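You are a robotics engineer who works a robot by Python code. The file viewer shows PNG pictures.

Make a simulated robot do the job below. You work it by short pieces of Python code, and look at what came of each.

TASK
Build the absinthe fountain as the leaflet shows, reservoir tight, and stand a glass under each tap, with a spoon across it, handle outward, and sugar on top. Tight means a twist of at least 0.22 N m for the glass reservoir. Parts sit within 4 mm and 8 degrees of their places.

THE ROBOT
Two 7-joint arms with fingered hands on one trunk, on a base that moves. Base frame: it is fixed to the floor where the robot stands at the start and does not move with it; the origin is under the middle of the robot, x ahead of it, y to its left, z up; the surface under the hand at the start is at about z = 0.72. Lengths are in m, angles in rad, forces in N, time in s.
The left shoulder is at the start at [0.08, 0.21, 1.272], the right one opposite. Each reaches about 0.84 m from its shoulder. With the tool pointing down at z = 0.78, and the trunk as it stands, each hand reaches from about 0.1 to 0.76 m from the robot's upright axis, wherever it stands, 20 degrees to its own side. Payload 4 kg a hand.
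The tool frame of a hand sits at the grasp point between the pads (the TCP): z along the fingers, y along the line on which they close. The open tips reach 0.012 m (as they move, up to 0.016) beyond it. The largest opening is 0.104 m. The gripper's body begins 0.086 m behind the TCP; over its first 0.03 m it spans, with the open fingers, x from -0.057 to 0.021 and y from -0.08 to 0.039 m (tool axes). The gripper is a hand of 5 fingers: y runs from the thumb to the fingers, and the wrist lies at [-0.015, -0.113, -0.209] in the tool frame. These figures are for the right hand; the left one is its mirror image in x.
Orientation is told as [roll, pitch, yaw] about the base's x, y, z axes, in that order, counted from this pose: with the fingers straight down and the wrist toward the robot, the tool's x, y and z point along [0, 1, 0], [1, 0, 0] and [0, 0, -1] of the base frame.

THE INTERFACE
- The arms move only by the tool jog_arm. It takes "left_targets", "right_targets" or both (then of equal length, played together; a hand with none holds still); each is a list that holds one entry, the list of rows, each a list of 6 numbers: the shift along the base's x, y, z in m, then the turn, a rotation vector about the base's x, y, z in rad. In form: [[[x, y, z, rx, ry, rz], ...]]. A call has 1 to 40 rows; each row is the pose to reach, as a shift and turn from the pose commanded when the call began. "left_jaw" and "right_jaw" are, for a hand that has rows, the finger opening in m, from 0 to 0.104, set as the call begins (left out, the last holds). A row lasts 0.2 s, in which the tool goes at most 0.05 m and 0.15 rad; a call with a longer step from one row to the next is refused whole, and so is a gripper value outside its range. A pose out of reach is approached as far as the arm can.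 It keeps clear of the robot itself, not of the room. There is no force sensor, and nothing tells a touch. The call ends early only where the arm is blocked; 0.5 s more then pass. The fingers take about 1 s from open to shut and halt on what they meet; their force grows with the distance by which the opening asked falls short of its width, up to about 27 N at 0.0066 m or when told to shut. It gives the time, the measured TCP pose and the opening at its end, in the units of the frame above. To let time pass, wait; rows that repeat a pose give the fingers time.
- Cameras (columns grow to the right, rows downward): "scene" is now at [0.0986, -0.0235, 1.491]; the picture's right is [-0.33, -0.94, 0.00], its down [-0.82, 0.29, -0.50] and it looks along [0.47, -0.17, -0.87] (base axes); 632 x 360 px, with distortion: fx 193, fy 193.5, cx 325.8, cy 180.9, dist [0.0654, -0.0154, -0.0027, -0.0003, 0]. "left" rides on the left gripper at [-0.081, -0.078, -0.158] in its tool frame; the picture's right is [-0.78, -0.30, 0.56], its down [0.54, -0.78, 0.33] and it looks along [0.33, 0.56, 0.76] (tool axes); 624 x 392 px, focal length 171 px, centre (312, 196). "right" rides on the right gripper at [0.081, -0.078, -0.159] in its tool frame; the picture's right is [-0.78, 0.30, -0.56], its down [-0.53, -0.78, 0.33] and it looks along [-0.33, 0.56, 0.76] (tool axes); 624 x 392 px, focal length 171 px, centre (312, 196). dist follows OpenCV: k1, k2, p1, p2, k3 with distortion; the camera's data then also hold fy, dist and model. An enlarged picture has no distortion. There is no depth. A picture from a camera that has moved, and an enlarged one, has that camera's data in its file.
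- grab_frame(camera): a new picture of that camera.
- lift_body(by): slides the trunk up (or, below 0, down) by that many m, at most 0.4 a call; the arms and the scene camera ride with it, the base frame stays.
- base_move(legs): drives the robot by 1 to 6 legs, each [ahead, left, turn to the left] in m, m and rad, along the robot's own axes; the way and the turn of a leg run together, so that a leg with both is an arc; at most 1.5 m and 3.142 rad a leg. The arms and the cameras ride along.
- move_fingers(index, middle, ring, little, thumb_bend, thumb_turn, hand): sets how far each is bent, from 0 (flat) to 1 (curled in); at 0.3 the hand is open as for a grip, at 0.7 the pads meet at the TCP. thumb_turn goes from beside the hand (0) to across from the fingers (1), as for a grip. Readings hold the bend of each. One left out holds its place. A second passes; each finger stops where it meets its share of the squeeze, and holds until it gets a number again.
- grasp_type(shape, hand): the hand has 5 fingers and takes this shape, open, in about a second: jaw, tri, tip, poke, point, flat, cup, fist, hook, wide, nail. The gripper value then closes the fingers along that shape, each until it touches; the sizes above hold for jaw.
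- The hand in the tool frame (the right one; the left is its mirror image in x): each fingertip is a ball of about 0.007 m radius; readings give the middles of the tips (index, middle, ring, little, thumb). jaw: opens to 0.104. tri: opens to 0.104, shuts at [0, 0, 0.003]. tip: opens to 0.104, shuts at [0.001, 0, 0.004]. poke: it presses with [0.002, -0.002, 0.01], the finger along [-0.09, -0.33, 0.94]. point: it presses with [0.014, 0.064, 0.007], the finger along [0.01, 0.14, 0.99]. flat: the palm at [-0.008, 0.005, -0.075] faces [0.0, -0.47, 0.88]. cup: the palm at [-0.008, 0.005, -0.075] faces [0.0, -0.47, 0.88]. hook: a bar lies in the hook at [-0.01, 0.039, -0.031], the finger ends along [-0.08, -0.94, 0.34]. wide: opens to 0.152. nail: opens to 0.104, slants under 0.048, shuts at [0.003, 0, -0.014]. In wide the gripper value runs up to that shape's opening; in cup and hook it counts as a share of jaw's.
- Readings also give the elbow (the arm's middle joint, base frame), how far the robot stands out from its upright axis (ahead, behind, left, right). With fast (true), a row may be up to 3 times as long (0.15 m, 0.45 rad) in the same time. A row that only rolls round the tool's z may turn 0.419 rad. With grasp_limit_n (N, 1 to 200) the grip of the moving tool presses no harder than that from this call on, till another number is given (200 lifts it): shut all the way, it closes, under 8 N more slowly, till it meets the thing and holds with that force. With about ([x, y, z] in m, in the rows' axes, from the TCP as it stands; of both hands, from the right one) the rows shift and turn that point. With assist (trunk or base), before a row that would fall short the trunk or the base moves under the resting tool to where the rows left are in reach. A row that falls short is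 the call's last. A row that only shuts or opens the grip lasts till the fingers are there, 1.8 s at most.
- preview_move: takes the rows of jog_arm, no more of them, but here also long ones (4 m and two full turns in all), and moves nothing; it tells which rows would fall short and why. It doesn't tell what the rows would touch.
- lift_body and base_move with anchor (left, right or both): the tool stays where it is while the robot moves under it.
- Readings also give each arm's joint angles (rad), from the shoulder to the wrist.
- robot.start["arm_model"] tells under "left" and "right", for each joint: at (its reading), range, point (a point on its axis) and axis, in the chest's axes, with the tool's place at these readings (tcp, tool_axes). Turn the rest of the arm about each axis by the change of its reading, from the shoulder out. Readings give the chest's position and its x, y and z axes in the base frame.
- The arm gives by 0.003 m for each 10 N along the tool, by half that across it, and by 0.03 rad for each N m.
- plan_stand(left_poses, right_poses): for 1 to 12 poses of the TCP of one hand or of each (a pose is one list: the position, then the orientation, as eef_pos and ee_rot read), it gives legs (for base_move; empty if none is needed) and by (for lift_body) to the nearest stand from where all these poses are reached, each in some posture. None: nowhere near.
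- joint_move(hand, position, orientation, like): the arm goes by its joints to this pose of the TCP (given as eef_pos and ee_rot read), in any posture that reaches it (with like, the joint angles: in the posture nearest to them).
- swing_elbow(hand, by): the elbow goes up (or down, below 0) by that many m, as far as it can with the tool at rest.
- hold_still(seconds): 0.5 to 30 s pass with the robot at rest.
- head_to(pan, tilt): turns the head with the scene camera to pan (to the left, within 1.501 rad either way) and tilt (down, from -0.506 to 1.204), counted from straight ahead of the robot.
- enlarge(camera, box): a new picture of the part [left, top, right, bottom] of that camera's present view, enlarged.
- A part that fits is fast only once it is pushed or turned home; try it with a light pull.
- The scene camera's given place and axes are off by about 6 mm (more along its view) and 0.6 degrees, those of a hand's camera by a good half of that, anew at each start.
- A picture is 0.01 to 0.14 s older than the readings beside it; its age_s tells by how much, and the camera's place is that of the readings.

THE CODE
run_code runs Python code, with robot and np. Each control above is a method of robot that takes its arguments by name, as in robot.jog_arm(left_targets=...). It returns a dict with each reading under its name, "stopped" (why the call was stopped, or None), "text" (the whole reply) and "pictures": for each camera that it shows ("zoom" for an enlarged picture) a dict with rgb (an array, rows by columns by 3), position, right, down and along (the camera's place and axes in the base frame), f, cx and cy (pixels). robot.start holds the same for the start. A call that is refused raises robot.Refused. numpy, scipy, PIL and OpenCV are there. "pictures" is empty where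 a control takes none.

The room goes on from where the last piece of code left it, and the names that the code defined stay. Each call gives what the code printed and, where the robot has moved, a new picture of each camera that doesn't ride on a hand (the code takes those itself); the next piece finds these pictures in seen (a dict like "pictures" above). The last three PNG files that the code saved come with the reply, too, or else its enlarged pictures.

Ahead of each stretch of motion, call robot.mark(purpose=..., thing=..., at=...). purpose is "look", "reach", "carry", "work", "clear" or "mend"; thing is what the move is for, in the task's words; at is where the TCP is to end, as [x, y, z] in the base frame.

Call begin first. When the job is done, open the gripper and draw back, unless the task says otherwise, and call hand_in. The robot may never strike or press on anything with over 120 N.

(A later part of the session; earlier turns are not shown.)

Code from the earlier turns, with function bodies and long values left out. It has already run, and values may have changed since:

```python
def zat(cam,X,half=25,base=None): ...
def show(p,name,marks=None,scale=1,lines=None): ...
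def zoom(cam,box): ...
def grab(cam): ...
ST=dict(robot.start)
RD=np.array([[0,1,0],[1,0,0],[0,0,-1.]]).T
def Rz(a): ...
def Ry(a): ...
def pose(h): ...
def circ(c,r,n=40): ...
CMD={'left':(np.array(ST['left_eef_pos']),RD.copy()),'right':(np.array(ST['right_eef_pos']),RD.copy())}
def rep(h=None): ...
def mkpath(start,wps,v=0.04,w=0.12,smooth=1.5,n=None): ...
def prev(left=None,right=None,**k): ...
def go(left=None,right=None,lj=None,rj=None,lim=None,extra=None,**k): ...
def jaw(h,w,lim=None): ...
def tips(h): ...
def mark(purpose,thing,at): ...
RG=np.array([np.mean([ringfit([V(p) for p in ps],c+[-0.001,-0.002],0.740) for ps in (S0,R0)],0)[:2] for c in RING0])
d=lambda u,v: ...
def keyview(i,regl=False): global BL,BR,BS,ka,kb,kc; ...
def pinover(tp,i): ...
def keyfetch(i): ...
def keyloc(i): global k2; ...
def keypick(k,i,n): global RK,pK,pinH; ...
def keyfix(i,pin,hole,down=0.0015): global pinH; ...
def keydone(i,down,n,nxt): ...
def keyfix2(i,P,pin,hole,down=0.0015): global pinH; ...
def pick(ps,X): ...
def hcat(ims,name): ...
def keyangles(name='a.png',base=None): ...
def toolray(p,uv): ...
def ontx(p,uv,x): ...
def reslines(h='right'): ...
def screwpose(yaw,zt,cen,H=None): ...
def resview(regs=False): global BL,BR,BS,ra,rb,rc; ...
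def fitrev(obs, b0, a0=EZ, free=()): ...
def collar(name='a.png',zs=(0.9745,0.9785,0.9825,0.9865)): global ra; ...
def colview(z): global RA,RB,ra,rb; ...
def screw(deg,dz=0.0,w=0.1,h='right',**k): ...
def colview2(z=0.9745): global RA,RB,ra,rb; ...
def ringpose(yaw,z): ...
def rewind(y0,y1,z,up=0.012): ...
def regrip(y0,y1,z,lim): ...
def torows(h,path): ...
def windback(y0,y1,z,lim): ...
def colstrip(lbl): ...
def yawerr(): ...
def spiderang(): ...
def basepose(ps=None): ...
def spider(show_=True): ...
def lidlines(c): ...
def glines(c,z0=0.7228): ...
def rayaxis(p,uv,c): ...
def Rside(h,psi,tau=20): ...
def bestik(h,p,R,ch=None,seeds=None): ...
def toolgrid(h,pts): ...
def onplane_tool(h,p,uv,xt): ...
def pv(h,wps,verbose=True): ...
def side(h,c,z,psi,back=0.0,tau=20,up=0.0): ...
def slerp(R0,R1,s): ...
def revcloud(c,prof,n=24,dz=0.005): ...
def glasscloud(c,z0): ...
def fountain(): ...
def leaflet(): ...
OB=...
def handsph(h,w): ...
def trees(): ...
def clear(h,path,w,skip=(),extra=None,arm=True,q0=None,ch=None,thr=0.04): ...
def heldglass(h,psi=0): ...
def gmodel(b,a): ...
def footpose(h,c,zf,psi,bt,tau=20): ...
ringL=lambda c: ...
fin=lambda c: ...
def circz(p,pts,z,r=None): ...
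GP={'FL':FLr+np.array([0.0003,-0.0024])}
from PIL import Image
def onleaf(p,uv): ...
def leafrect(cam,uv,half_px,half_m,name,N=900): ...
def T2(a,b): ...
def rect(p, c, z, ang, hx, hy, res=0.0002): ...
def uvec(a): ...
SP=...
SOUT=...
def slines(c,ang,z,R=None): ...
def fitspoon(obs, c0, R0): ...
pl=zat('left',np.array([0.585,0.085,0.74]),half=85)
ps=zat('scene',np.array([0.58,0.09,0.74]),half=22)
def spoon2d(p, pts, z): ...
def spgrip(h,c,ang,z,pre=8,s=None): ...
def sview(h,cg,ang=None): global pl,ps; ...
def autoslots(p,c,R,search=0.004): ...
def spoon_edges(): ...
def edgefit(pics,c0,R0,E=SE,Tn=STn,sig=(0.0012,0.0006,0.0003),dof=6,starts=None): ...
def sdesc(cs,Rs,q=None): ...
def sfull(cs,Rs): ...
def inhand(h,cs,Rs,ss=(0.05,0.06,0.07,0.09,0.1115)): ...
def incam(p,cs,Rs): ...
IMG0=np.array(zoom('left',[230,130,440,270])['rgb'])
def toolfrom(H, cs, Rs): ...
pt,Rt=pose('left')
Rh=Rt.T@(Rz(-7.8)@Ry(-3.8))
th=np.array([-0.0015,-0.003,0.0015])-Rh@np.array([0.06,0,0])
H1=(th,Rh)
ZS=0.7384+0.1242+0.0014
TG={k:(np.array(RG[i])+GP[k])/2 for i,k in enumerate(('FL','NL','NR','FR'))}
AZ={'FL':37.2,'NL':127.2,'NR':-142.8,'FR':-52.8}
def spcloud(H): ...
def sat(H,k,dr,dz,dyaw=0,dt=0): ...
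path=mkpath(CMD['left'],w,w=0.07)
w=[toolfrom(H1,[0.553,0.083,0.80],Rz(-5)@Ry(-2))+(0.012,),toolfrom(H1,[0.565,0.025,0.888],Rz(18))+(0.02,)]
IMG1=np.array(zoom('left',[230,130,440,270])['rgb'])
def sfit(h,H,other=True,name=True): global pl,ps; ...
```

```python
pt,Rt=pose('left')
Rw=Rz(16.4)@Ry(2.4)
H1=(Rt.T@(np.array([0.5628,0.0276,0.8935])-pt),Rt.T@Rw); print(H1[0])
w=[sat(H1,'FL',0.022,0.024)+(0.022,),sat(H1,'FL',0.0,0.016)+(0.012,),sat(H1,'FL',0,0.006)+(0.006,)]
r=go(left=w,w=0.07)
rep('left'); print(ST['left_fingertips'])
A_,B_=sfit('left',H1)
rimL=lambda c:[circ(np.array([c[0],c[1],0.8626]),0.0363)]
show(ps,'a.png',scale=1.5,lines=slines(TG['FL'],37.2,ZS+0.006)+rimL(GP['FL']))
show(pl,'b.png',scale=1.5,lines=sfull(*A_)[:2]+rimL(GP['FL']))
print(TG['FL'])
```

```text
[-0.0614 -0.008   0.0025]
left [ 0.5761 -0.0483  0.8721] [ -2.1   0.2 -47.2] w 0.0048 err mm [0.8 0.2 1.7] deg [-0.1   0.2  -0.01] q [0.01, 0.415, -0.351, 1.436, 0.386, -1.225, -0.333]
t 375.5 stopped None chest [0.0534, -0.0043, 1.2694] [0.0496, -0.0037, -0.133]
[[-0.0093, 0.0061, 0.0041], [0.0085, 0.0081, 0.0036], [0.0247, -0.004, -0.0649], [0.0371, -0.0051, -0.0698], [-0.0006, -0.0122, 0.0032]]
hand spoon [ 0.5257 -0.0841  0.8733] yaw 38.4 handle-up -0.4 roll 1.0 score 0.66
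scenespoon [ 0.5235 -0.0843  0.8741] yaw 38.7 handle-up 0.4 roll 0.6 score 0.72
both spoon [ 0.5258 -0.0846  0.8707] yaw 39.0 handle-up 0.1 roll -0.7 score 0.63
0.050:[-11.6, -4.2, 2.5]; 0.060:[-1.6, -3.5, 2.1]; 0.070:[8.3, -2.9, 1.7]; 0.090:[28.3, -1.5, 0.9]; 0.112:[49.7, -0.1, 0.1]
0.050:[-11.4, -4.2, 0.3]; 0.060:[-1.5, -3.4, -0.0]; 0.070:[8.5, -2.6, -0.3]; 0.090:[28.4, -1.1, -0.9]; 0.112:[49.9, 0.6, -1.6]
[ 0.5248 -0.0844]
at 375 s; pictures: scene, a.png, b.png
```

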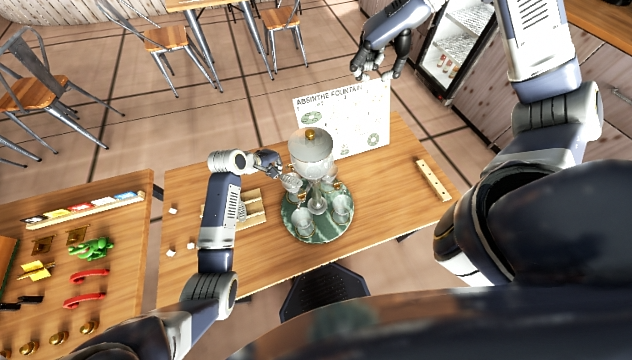

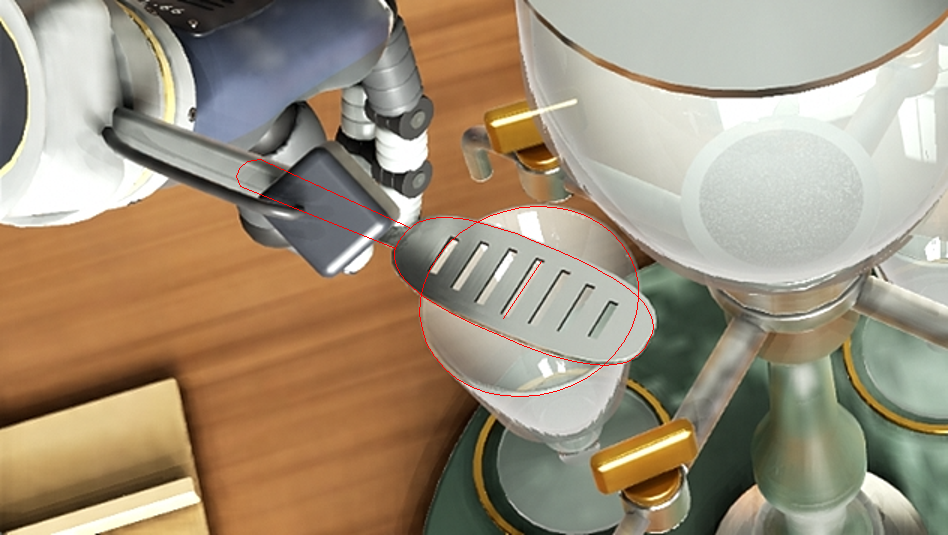

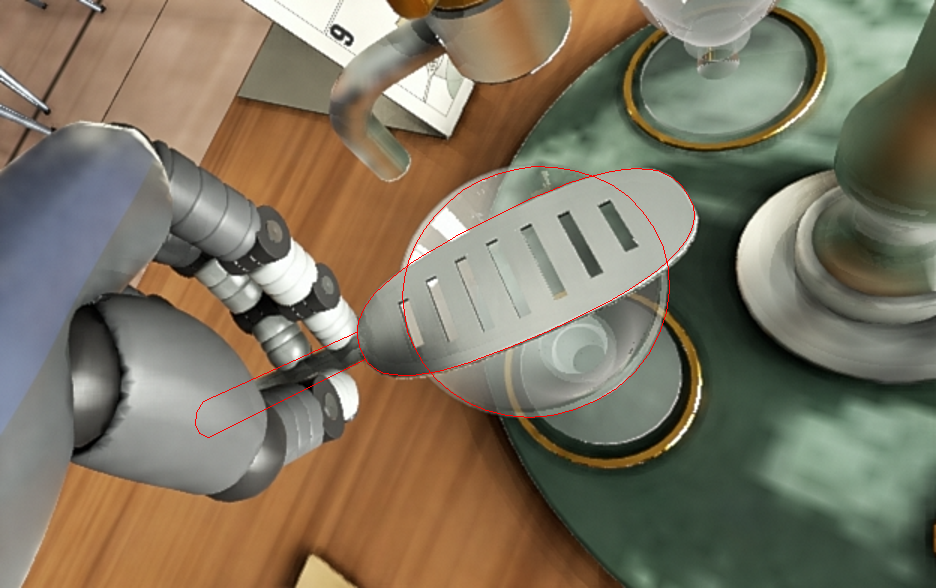

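```python
def corr(h,frm,to,dyaw=0,dR=None):
    p,R=CMD[h]; dR=Rz(dyaw) if dR is None else dR
    return (np.array(to)+dR@(p-np.array(frm)),dR@R)
cur=np.array([0.5257,-0.0844,0.8713])
r=go(left=[corr('left',cur,[*TG['FL'],ZS-0.0004],-1.4)+(0.003,)])
rep('left'); print(ST['left_fingertips'])
pt,Rt=pose('left')
A_,B_=sfit('left',(H1[0]+[0,-0.0006,0],H1[1]))
show(ps,'a.png',scale=1.5,lines=slines(TG['FL'],37.2,ZS)+rimL(GP['FL']))
show(pl,'b.png',scale=1.5,lines=slines(TG['FL'],37.2,ZS)+rimL(GP['FL']))
```

```text
left [ 0.5756 -0.0495  0.8627] [ -2.1   0.3 -48.1] w 0.0048 err mm [0.3 0.2 0. ] deg [-0.01  0.2   0.41] q [0.01, 0.415, -0.353, 1.41, 0.398, -1.204, -0.361]
t 376.9 stopped None chest [0.0534, -0.0044, 1.2694] [0.0496, -0.0037, -0.133]
[[-0.0093, 0.0061, 0.0041], [0.0085, 0.0081, 0.0036], [0.0247, -0.004, -0.0649], [0.0371, -0.0051, -0.0698], [-0.0006, -0.0122, 0.0032]]
hand spoon [ 0.5251 -0.084   0.8685] yaw 36.7 handle-up -3.8 roll -1.3 score 0.69
scenespoon [ 0.5201 -0.0846  0.8735] yaw 36.8 handle-up -3.4 roll 0.3 score 0.76
both spoon [ 0.5259 -0.0853  0.8645] yaw 37.9 handle-up -2.2 roll -2.9 score 0.64
0.050:[-11.0, -3.1, 1.2]; 0.060:[-1.1, -2.4, 1.2]; 0.070:[8.9, -1.7, 1.2]; 0.090:[28.9, -0.3, 1.2]; 0.112:[50.3, 1.1, 1.2]
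0.050:[-11.1, -3.5, -1.4]; 0.060:[-1.1, -2.6, -1.1]; 0.070:[8.9, -1.7, -0.8]; 0.090:[28.8, 0.1, -0.3]; 0.112:[50.2, 2.1, 0.4]
at 377 s; pictures: scene, a.png, b.png
```

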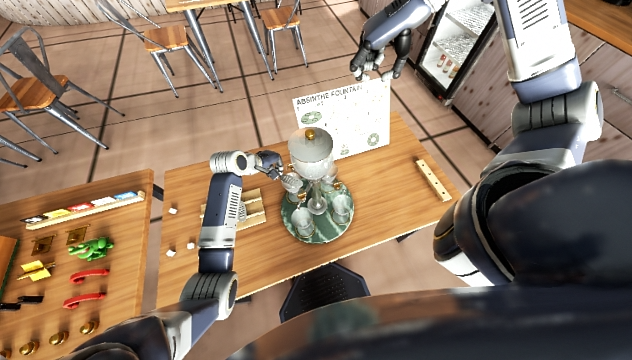

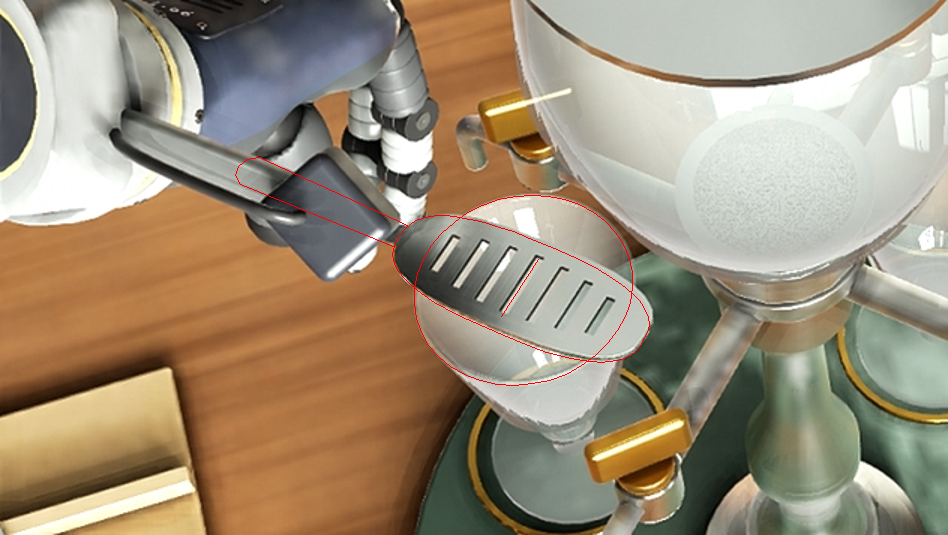

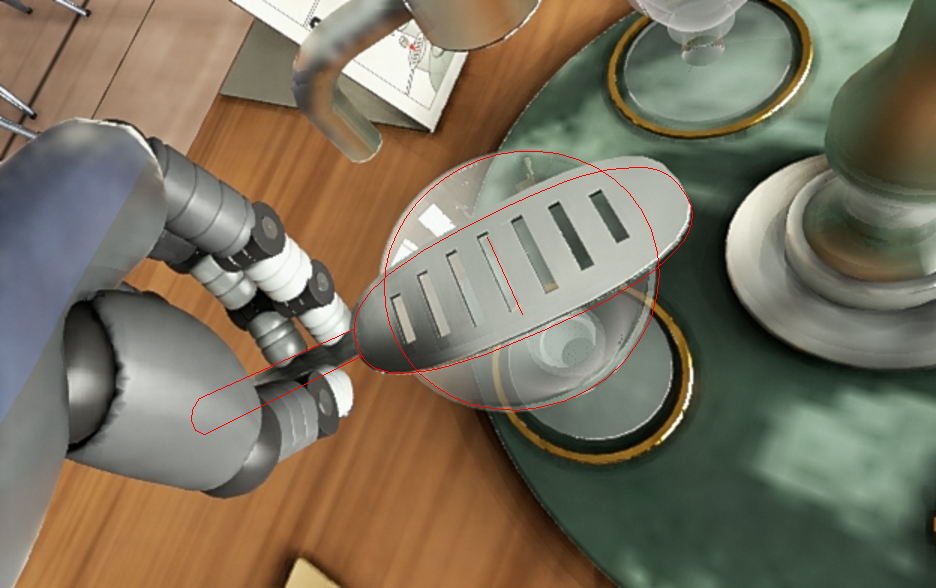

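```python
mark('clear','spoon',list(CMD['left'][0]+[0.02,0.015,0.04]))
r=jaw('left',0.032)
rep('left')
def scheck(k,h=None):
    global ps,pl
    c0=np.array([*TG[k],ZS]); R0=Rz(AZ[k])
    ps=zat('scene',c0+R0@np.array([0.02,0,0]),half=24)
    a,Ra,qa=edgefit([ps],c0,R0,dof=3); sdesc(a,Ra,qa)
    i=('FL','NL','NR','FR').index(k)
    print('to glass',np.round((a[:2]-GP[k])*1000,1),'to ring',np.round((a[:2]-RG[i])*1000,1))
    show(ps,'a.png',scale=1.5,lines=slines(a,0,a[2],Ra)+rimL(GP[k]))
    if h:
        pl=zat(h,c0+R0@np.array([0.012,0,0]),half=80)
        b,Rb,qb=edgefit([pl],a,Ra,dof=3); sdesc(b,Rb,qb)
        show(pl,'b.png',scale=1.5,lines=slines(b,0,b[2],Rb)+rimL(GP[k]))
    return a,Ra
SF={}
SF['FL']=scheck('FL','left')
```

```text
left [ 0.5759 -0.0493  0.8627] [ -2.1   0.3 -48.1] w 0.0318 err mm [0.6 0.4 0. ] deg [-0.01  0.2   0.41] q [0.01, 0.415, -0.353, 1.408, 0.398, -1.204, -0.361]
t 378.6 stopped None chest [0.0534, -0.0044, 1.2694] [0.0496, -0.0037, -0.133]
spoon [ 0.5255 -0.0852  0.864 ] yaw 38.3 handle-up 0.0 roll 0.0 score 0.69
to glass [0.5 0.4] to ring [ 0.8 -2. ]
spoon [ 0.5263 -0.0853  0.864 ] yaw 37.6 handle-up 0.0 roll 0.0 score 0.58
at 379 s; pictures: scene, a.png, b.png
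```

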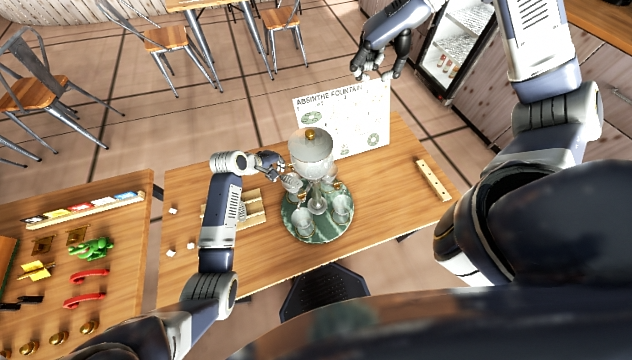

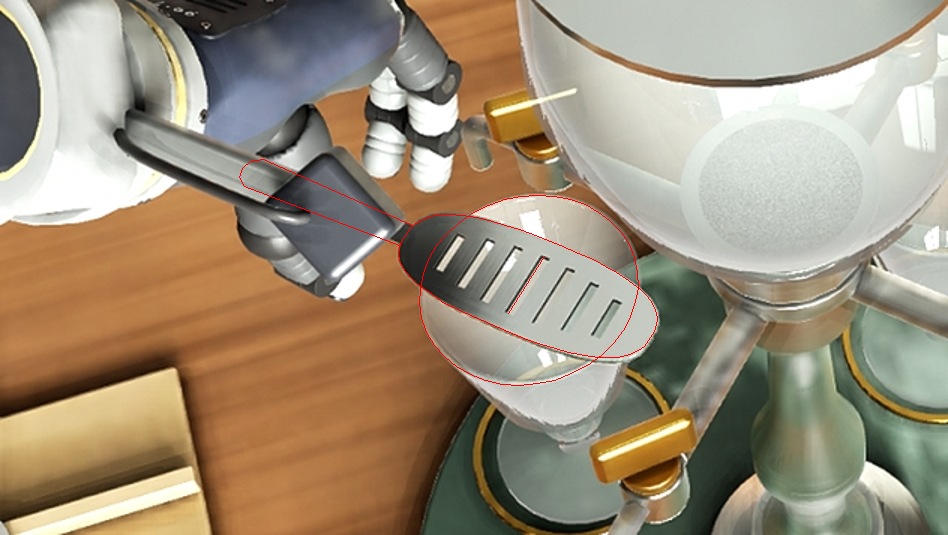

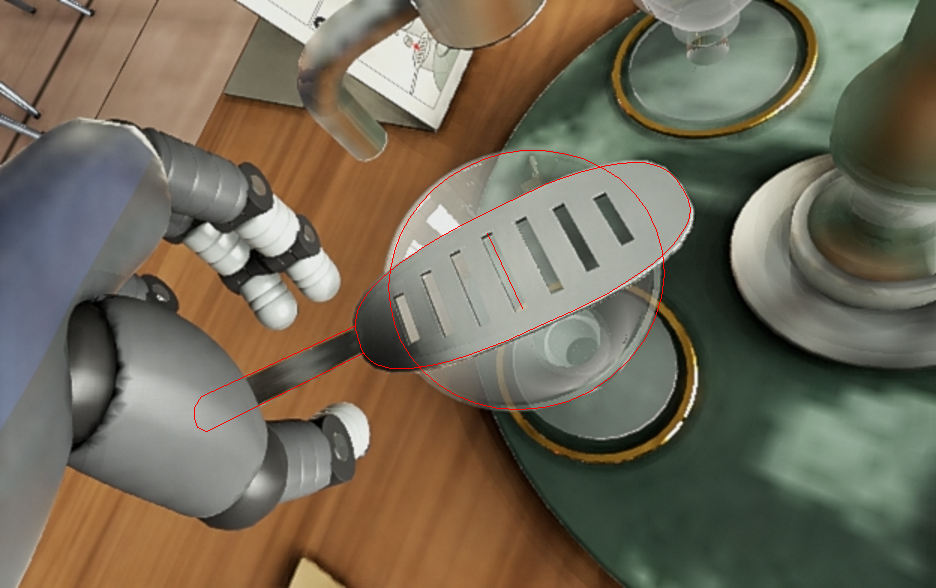

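```python
def spoonob(c,ang,z): 
    P=np.vstack([SOUT[0],SOUT[0]*0.5,np.linspace([0.046,0.005,0],[0.1115,0.005,0],20),np.linspace([0.046,-0.005,0],[0.1115,-0.005,0],20)])
    return np.array([c[0],c[1],z])+P@Rz(ang).T
OB['sFL']=spoonob(SF['FL'][0],38,ZS)
ps=zat('scene',np.array([0.59,0.135,0.7365]),half=24)
a,Ra,qa=edgefit([ps],np.array([*SP[1][0],0.7365]),Rz(SP[1][1]),dof=3); sdesc(a,Ra,qa)
c,ang=a[:2],np.degrees(np.arctan2(Ra[1,0],Ra[0,0]))
p0,R0=CMD['left']
up=(p0+np.array([*(0.012*uvec(37)),0.035]),R0,0.02)
w=[(np.array([0.615,0.06,0.885]),Rz(-70)@RD),spgrip('left',c,ang,0.80,pre=5),spgrip('left',c,ang,0.755,pre=5)+(0.018,)]
_=clear('left',mkpath(CMD['left'],[up]+w),0.032,thr=0.05)
_=prev(left=[up]+w+[spgrip('left',c,ang,0.738,pre=5)])
```

```text
spoon [0.5619 0.1389 0.7365] yaw -8.2 handle-up 0.0 roll 0.0 score 0.77
left 13 rows: {'fountain': (27, 'cam', 0), 'gA': (19, 'tip', 0), 'sFL': (8, 'thumb', 0), 'table': (21, 'tip', 12)}
13 rows: every row is in reach
left fingertips at the last pose, as now bent (base frame): [[0.613, 0.108, 0.735], [0.631, 0.107, 0.735], [0.649, 0.135, 0.794], [0.661, 0.136, 0.801], [0.625, 0.154, 0.736]]
at 379 s; pictures: scene, 1304_zoom.png
```

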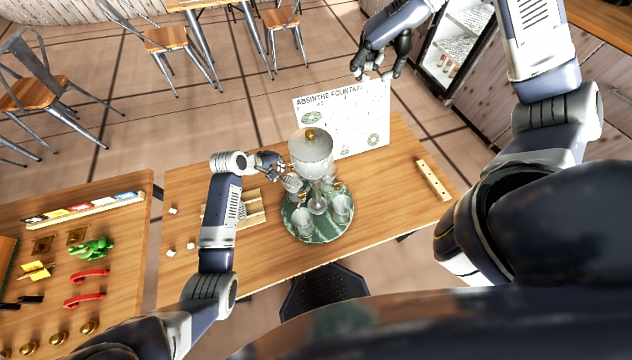

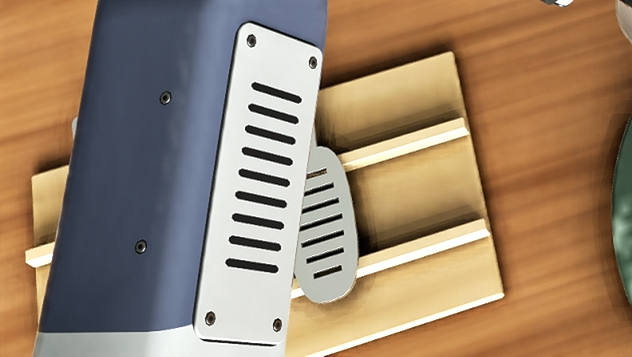

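```python
c,ang=np.array([0.5622,0.139]),-7.9
r=go(left=[up])
g,Rg=spgrip('left',c,ang,0.7380,pre=5)
mark('reach','spoon',list(g))
w=[(np.array([0.615,0.06,0.895]),Rz(-70)@RD),spgrip('left',c,ang,0.80,pre=5),spgrip('left',c,ang,0.755,pre=5)+(0.018,),(g,Rg,0.007)]
r=go(left=w)
rep('left'); print(tips('left')[[0,1,4]])
sview('left',[*(c+0.03*uvec(ang)),0.74])
a,Ra,qa=edgefit([pl],np.array([*c,0.7365]),Rz(ang),dof=3); sdesc(a,Ra,qa); inhand('left',a,Ra)
show(pl,'b.png',scale=1.5,lines=slines(c,ang,0.7365),marks=list(tips('left')))
show(ps,'a.png',scale=1.5,lines=slines(c,ang,0.7365),marks=list(tips('left')))
```

```text
left [0.6245 0.1299 0.7393] [ -0.3  -0.2 -92.5] w 0.0319 err mm [ 0.9 -0.6  1.3] deg [-0.16  0.29  0.42] q [0.304, 0.82, -0.3, 0.351, 0.911, -1.307, -1.901]
t 382.8 stopped None chest [0.053, -0.0043, 1.2696] [0.0496, -0.0037, -0.133]
[[0.614  0.1073 0.7359]
 [0.6322 0.1074 0.7346]
 [0.6257 0.1539 0.7359]]
spoon [0.5617 0.1392 0.7365] yaw -7.7 handle-up 0.0 roll 0.0 score 0.76
0.050:[-13.3, -2.0, 3.6]; 0.060:[-3.3, -1.1, 3.5]; 0.070:[6.6, -0.2, 3.5]; 0.090:[26.5, 1.7, 3.4]; 0.112:[48.0, 3.6, 3.3]
at 383 s; pictures: scene, b.png, a.png
```

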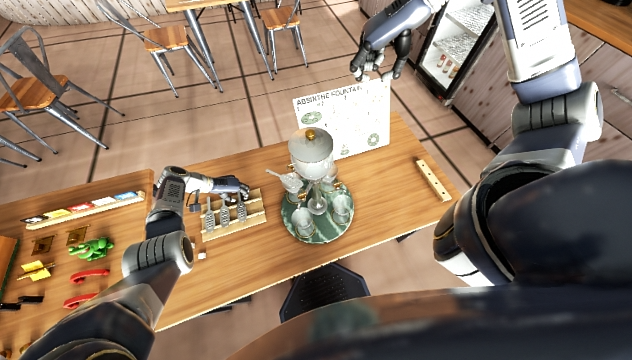

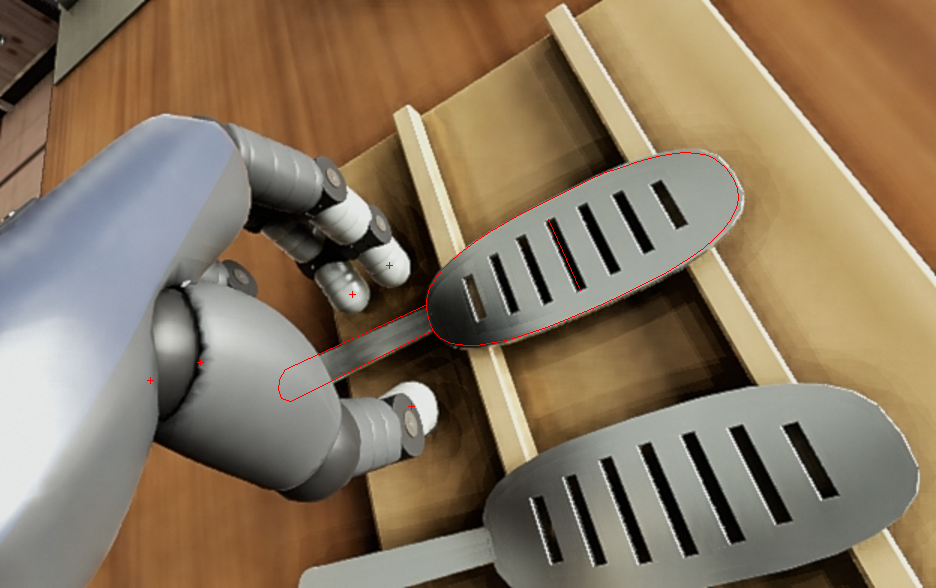

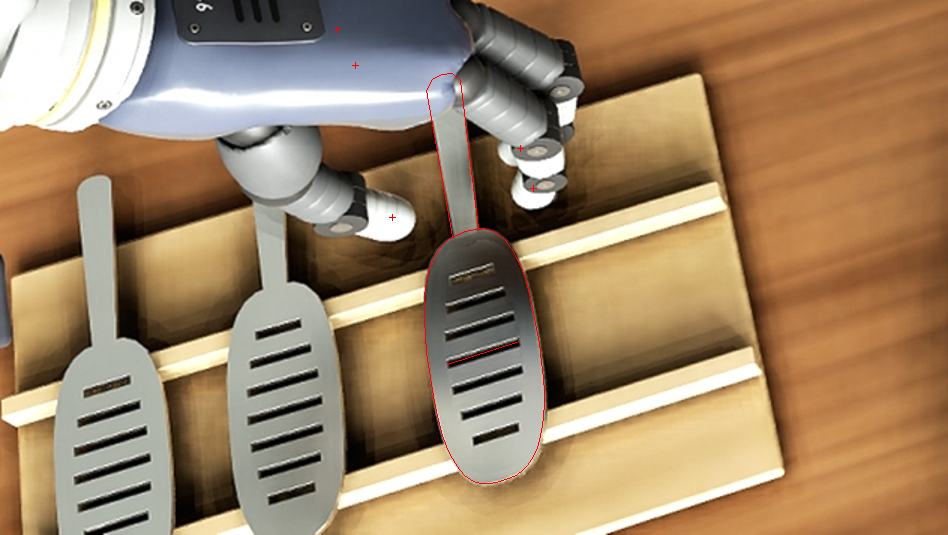

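```python
g=g+np.array([-0.0005,0,-0.0007])
r=go(left=[(g,Rg,0.002)],lj=0.0,lim=10)
rep('left'); print(ST['left_fingertips'])
```

```text
left [0.6228 0.1297 0.7377] [ -0.3  -0.2 -92.5] w 0.0021 err mm [-0.3 -0.8  0.4] deg [-0.16  0.29  0.42] q [0.307, 0.813, -0.302, 0.363, 0.909, -1.309, -1.899]
t 384.9 stopped None chest [0.0528, -0.0044, 1.2696] [0.0496, -0.0037, -0.133]
[[-0.0084, 0.0057, 0.0053], [0.0088, 0.0082, 0.0034], [0.024, -0.0068, -0.0605], [0.0356, -0.0072, -0.0668], [0.0002, -0.0121, 0.0032]]
at 385 s; pictures: scene
```

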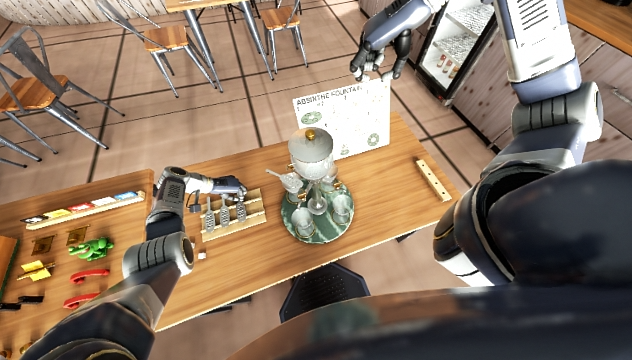

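```python
IMG0=np.array(zoom('left',[230,130,440,270])['rgb'])
mark('carry','spoon',[*(TG['NL']+0.062*uvec(127.2)),0.864])
r=go(left=[(g+np.array([*(-0.001*uvec(ang)),0.007]),Rg,0.003),(g+np.array([*(-0.003*uvec(ang)),0.022]),Rg,0.005)])
rep('left'); print(ST['left_fingertips'])
IMG1=np.array(zoom('left',[230,130,440,270])['rgb'])
Image.fromarray(np.hstack([IMG0,IMG1]).astype(np.uint8)).save('c.png')
A_,B_=sfit('left',H1)
```

```text
left [0.6201 0.1314 0.76  ] [ -0.3  -0.2 -92.5] w 0.0019 err mm [-0.   0.5  0.7] deg [-0.16  0.29  0.42] q [0.34, 0.759, -0.314, 0.534, 0.883, -1.388, -1.815]
t 386.8 stopped None chest [0.0529, -0.0043, 1.2696] [0.0496, -0.0037, -0.133]
[[-0.0084, 0.0057, 0.0053], [0.0088, 0.0082, 0.0034], [0.0253, -0.0049, -0.0651], [0.0375, -0.0063, -0.0699], [0.0002, -0.0121, 0.0032]]
hand spoon [0.5579 0.1427 0.7545] yaw -7.2 handle-up 5.4 roll -0.3 score 0.76
scenespoon [0.5514 0.1382 0.7642] yaw -6.7 handle-up 4.2 roll 4.1 score 0.81
both spoon [0.5579 0.1415 0.7522] yaw -7.2 handle-up 5.5 roll 1.3 score 0.75
0.050:[-12.9, -3.3, 3.8]; 0.060:[-3.0, -2.4, 2.8]; 0.070:[6.9, -1.6, 1.8]; 0.090:[26.7, 0.0, -0.3]; 0.112:[48.0, 1.8, -2.4]
0.050:[-12.9, -4.5, 1.5]; 0.060:[-3.0, -3.7, 0.5]; 0.070:[6.9, -2.9, -0.5]; 0.090:[26.7, -1.2, -2.5]; 0.112:[48.0, 0.5, -4.6]
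at 387 s; pictures: scene, c.png, a.png, b.png
```

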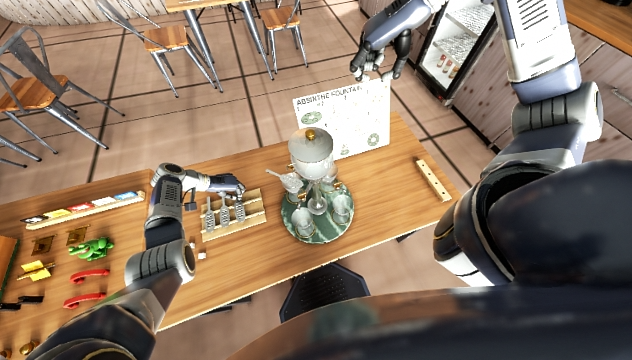

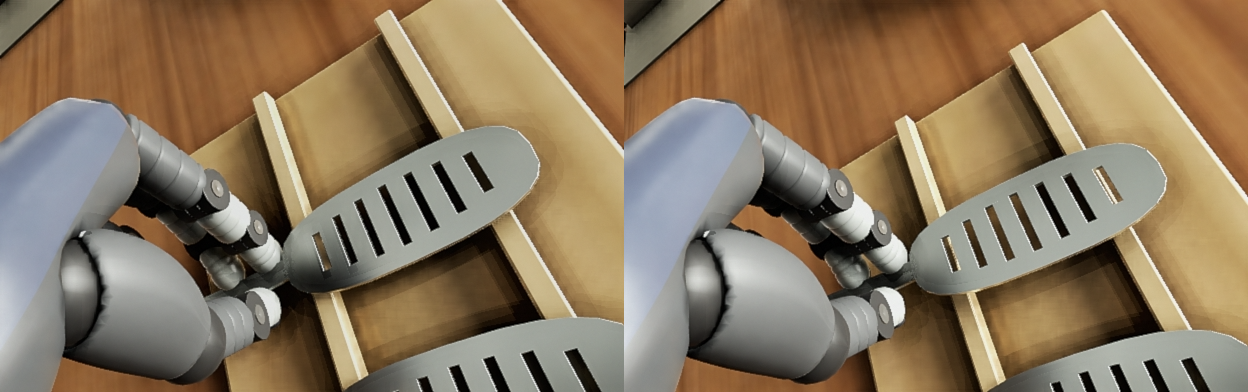

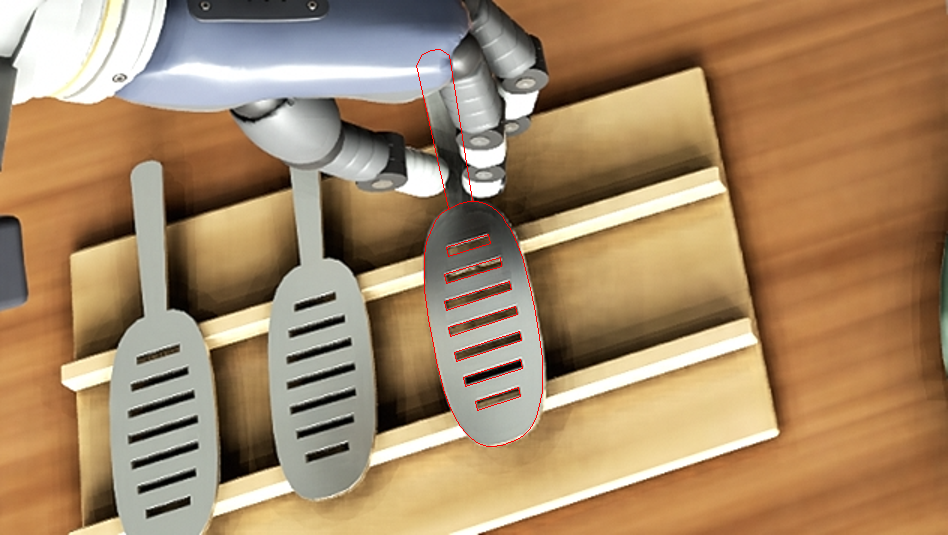

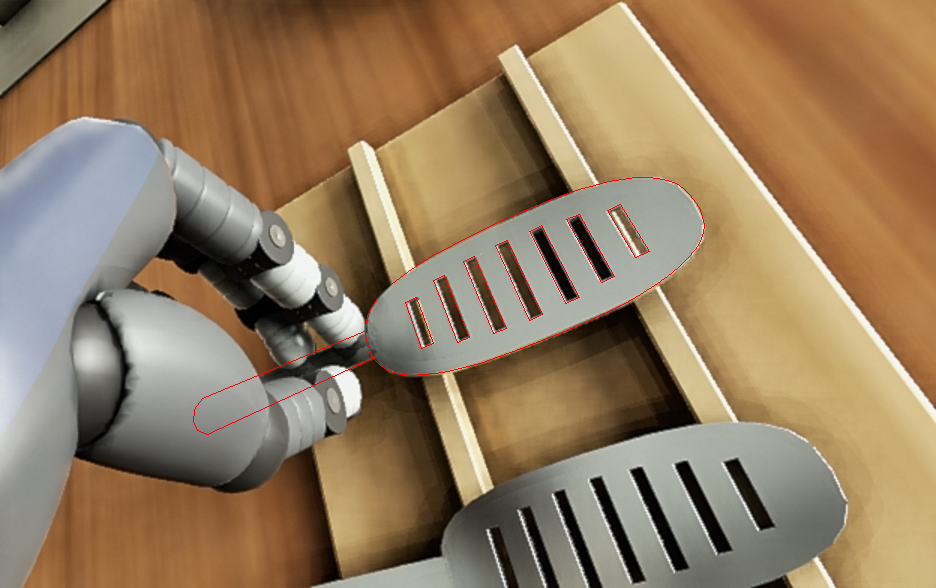

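```python
pt,Rt=pose('left')
H2=(Rt.T@(np.array([0.5579,0.142,0.7533])-pt),Rt.T@(Rz(-7.2)@Ry(-5.2))); print(H2[0])
w=[toolfrom(H2,[0.555,0.14,0.80],Rz(-3)@Ry(-3))+(0.014,),toolfrom(H2,[0.47,0.10,0.885],Rz(55))+(0.025,),sat(H2,'NL',0.07,0.03,-14,-0.03)+(0.025,),sat(H2,'NL',0.02,0.024)+(0.02,),sat(H2,'NL',0.0,0.016)+(0.012,),sat(H2,'NL',0,0.006)+(0.006,)]
path=mkpath(CMD['left'],w,w=0.09)
q=clear('left',path,0.004,extra=spcloud(H2),thr=0.06); print(np.round(q,2))
_=prev(left=w+[sat(H2,'NL',0,-0.002)],w=0.09)
```

```text
[-0.0626 -0.0079  0.007 ]
left 35 rows: {'fountain': (35, 'cam', 32), 'gC': (7, 'held', 34), 'table': (30, 'tip', 0)}
[ 0.71 -0.68 -1.33  1.86 -1.27 -1.43  1.41]
35 rows: every row is in reach
left fingertips at the last pose, as now bent (base frame): [[0.352, -0.014, 0.859], [0.342, 0.001, 0.859], [0.317, 0.009, 0.926], [0.308, 0.018, 0.93], [0.333, -0.019, 0.861]]
at 387 s; pictures: scene
```

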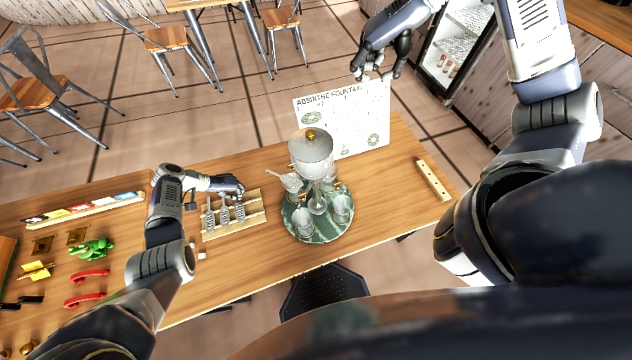

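```python
r=go(left=w[:3],w=0.10)
rep('left'); print(ST['left_fingertips'],ST['left_elbow'])
IMG2=np.array(zoom('left',[230,130,440,270])['rgb'])
Image.fromarray(np.hstack([IMG1,IMG2]).astype(np.uint8)).save('c.png')
A_,B_=sfit('left',H2)
```

```text
left [0.3379 0.0708 0.895 ] [-5.7  0.  28. ] w 0.0001 err mm [1.2 0.8 0. ] deg [-0.11 -0.35  0.1 ] q [0.391, -0.794, -0.848, 2.231, -1.026, -1.155, 0.99]
t 393.2 stopped None chest [0.0511, -0.0049, 1.2699] [0.0496, -0.0037, -0.133]
[[-0.0083, 0.0017, 0.0038], [0.0097, 0.0019, 0.0036], [0.0246, -0.0057, -0.065], [0.0367, -0.0058, -0.0706], [-0.0004, -0.0031, 0.0017]] [-0.0621, 0.1537, 1.0706]
hand spoon [0.3568 0.0113 0.8741] yaw 99.9 handle-up -6.3 roll 35.5 score 0.33
scenespoon [0.3499 0.0162 0.8537] yaw 86.8 handle-up -9.7 roll 60.8 score 0.44
both spoon [0.3529 0.0161 0.8537] yaw 90.1 handle-up 9.4 roll 72.8 score 0.39
0.050:[-8.0, 10.0, 34.2]; 0.060:[0.5, 14.6, 31.7]; 0.070:[9.1, 19.2, 29.2]; 0.090:[26.1, 28.4, 24.2]; 0.112:[44.4, 38.4, 18.8]
0.050:[-11.3, 3.7, 28.3]; 0.060:[-1.8, 6.8, 28.4]; 0.070:[7.7, 9.9, 28.6]; 0.090:[26.7, 16.1, 28.9]; 0.112:[47.2, 22.7, 29.2]
at 393 s; pictures: scene, c.png, a.png, b.png
```

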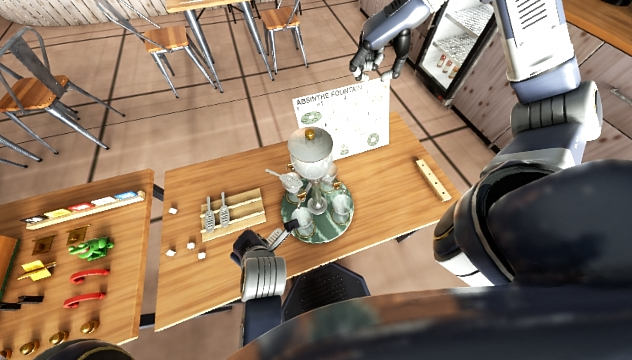

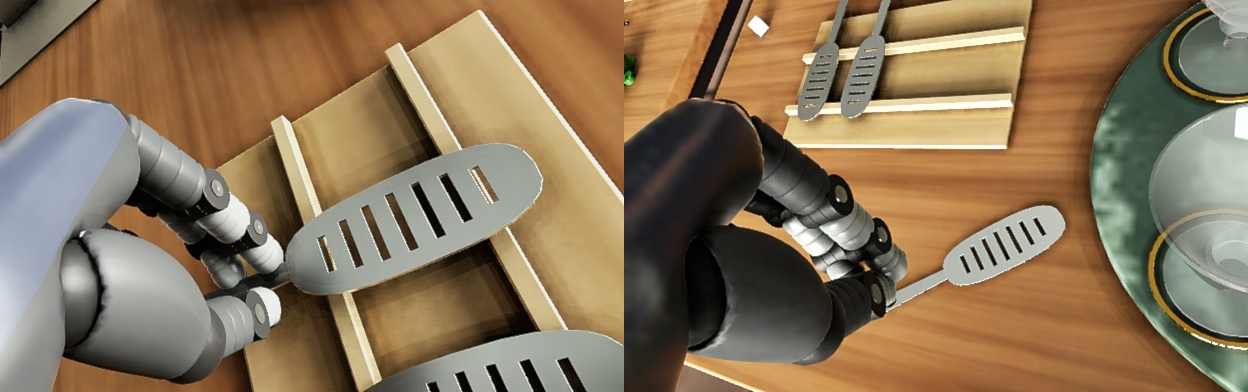

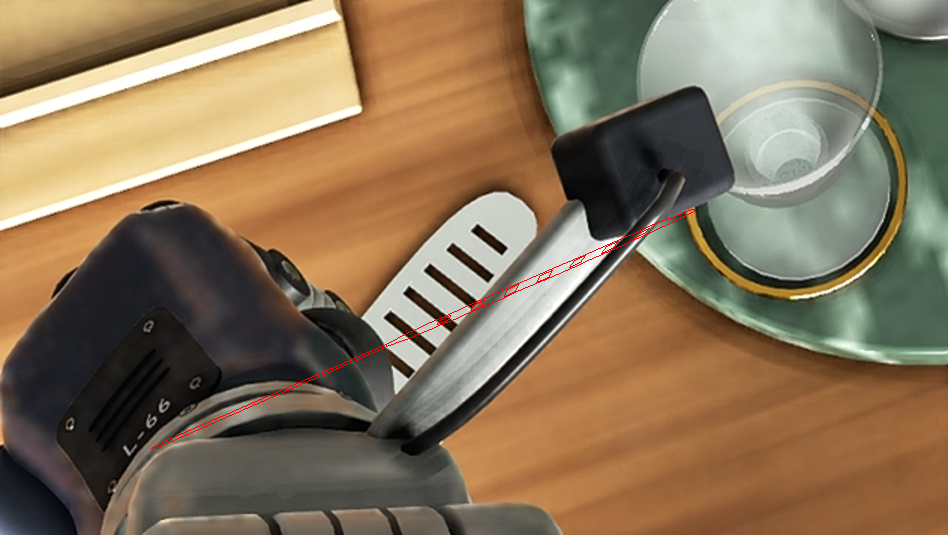

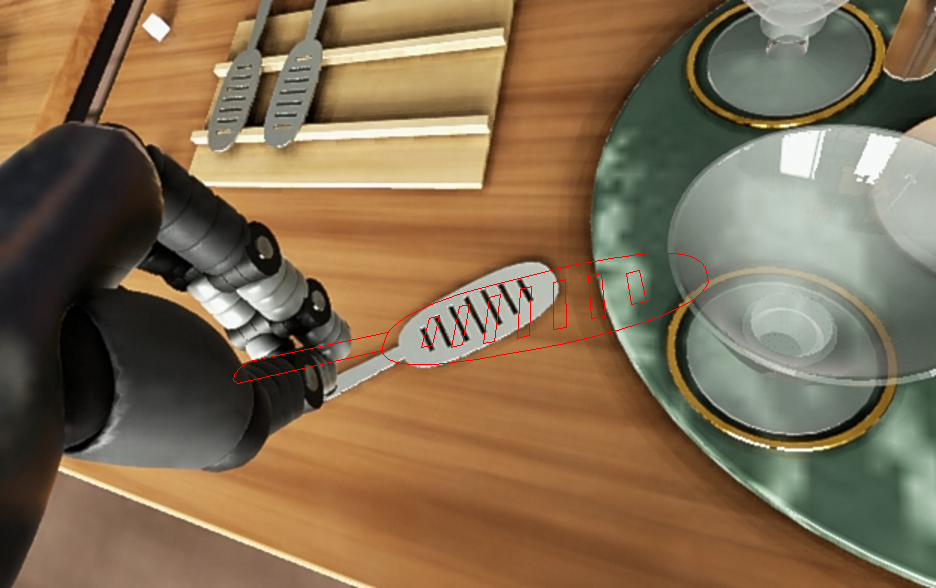

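```python
pl=grab('left'); show(pl,'c.png',scale=2)
X=np.array([0.39,0.06,0.724])
pl=zat('left',X,half=50); show(pl,'b.png',scale=1.5)
ps=zat('scene',np.array([0.47,-0.06,0.80]),half=45); show(ps,'a.png',scale=1.5,lines=sum([fin(GP[k]) for k in GP],[])+slines(SF['FL'][0],0,ZS,SF['FL'][1]))
```

```text
at 393 s; pictures: c.png, b.png, a.png
```

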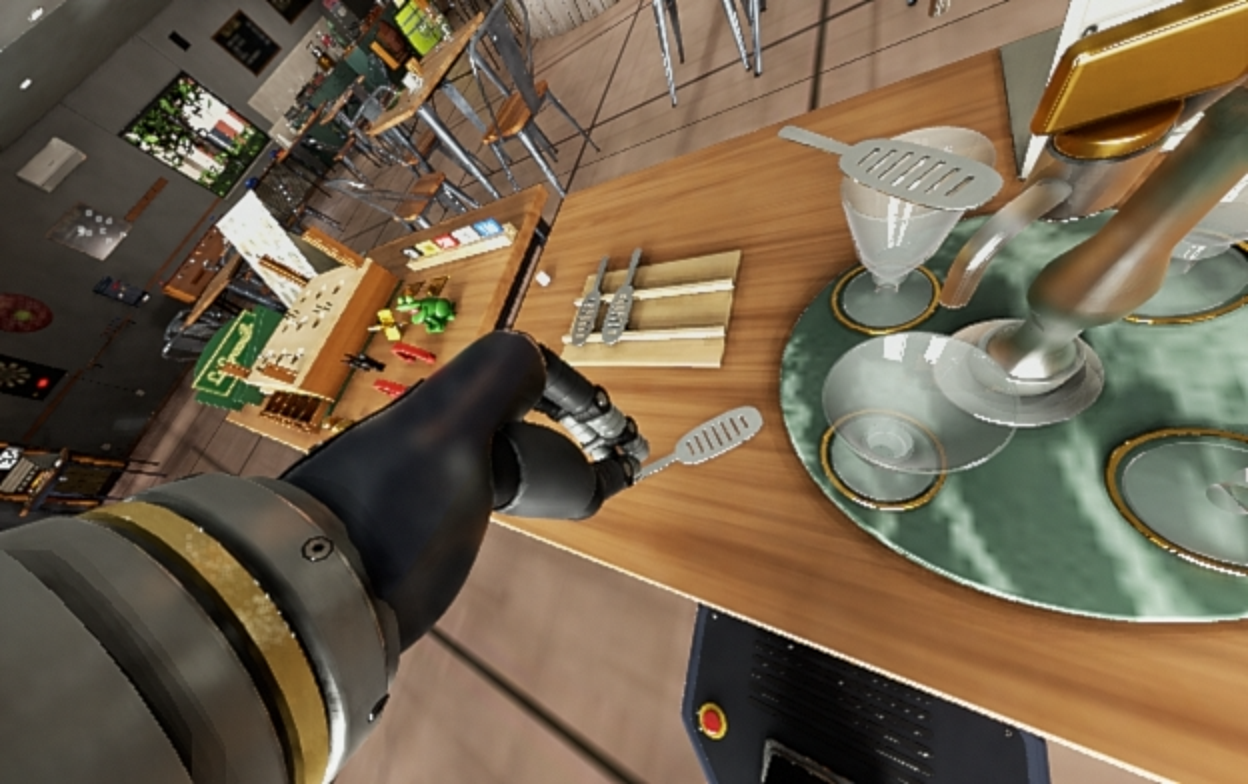

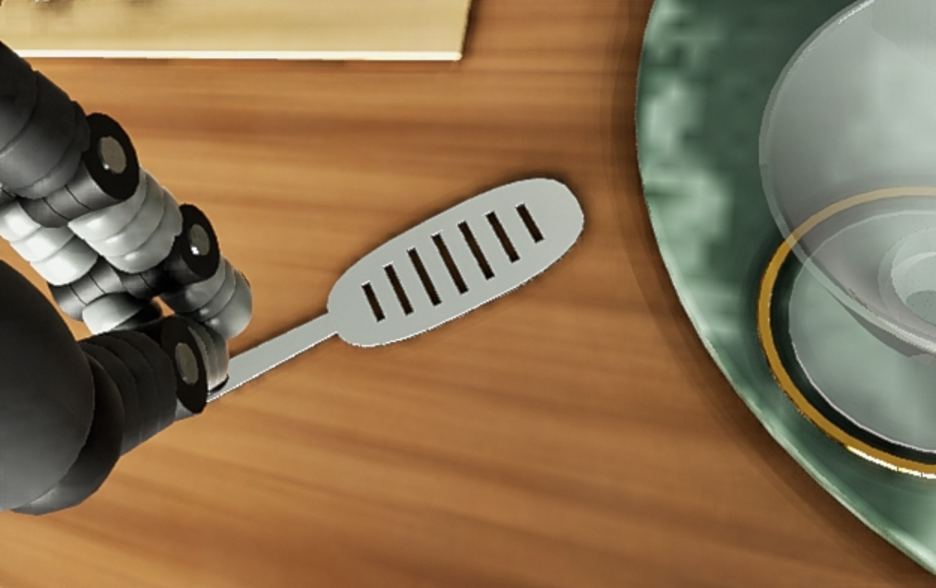

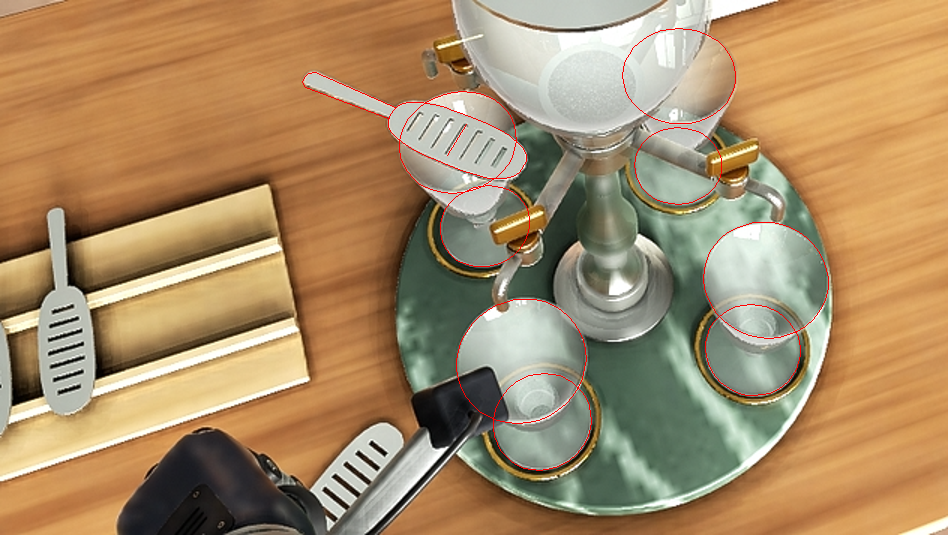

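```python
c2,a2,e=spoon2d(pl,[((366,284),(0.03,-0.0074)),((381,320),(0.03,0.0074)),((437,233),(0,-0.0118)),((465,291),(0,0.0118)),((522,205),(-0.03,-0.0074)),((541,240),(-0.03,0.0074))],0.7243)
print(c2,a2,e)
ps=zat('scene',np.array([*c2,0.7243]),half=20)
a,Ra,qa=edgefit([ps],np.array([*c2,0.7243]),Rz(a2),dof=3); sdesc(a,Ra,qa)
show(ps,'a.png',scale=1.5,lines=sfull(a,Ra))
P=grab('scene'); 
pe=zat('scene',np.array([0.25,0.05,0.7228]),half=110); show(pe,'b.png',scale=1.5)
pt,Rt=pose('right')
Xc=pt+Rt@np.array([0.0,0.0,-0.012])
pn=zat('scene',Xc,half=14); show(pn,'c.png',marks=list(tips('right')),scale=1.5)
print(ST['right_fingertips'])
```

```text
[0.4012 0.066 ] 116.96012888772415 0.00044755949772801173
spoon [0.4019 0.0666 0.7243] yaw 116.6 handle-up 0.0 roll 0.0 score 0.67
[[0.0017, 0.0192, -0.0128], [-0.0096, -0.0039, -0.047], [-0.0256, -0.0069, -0.0553], [-0.0354, -0.0076, -0.0607], [0.0019, -0.0197, -0.0146]]
at 393 s; pictures: a.png, b.png, c.png
```

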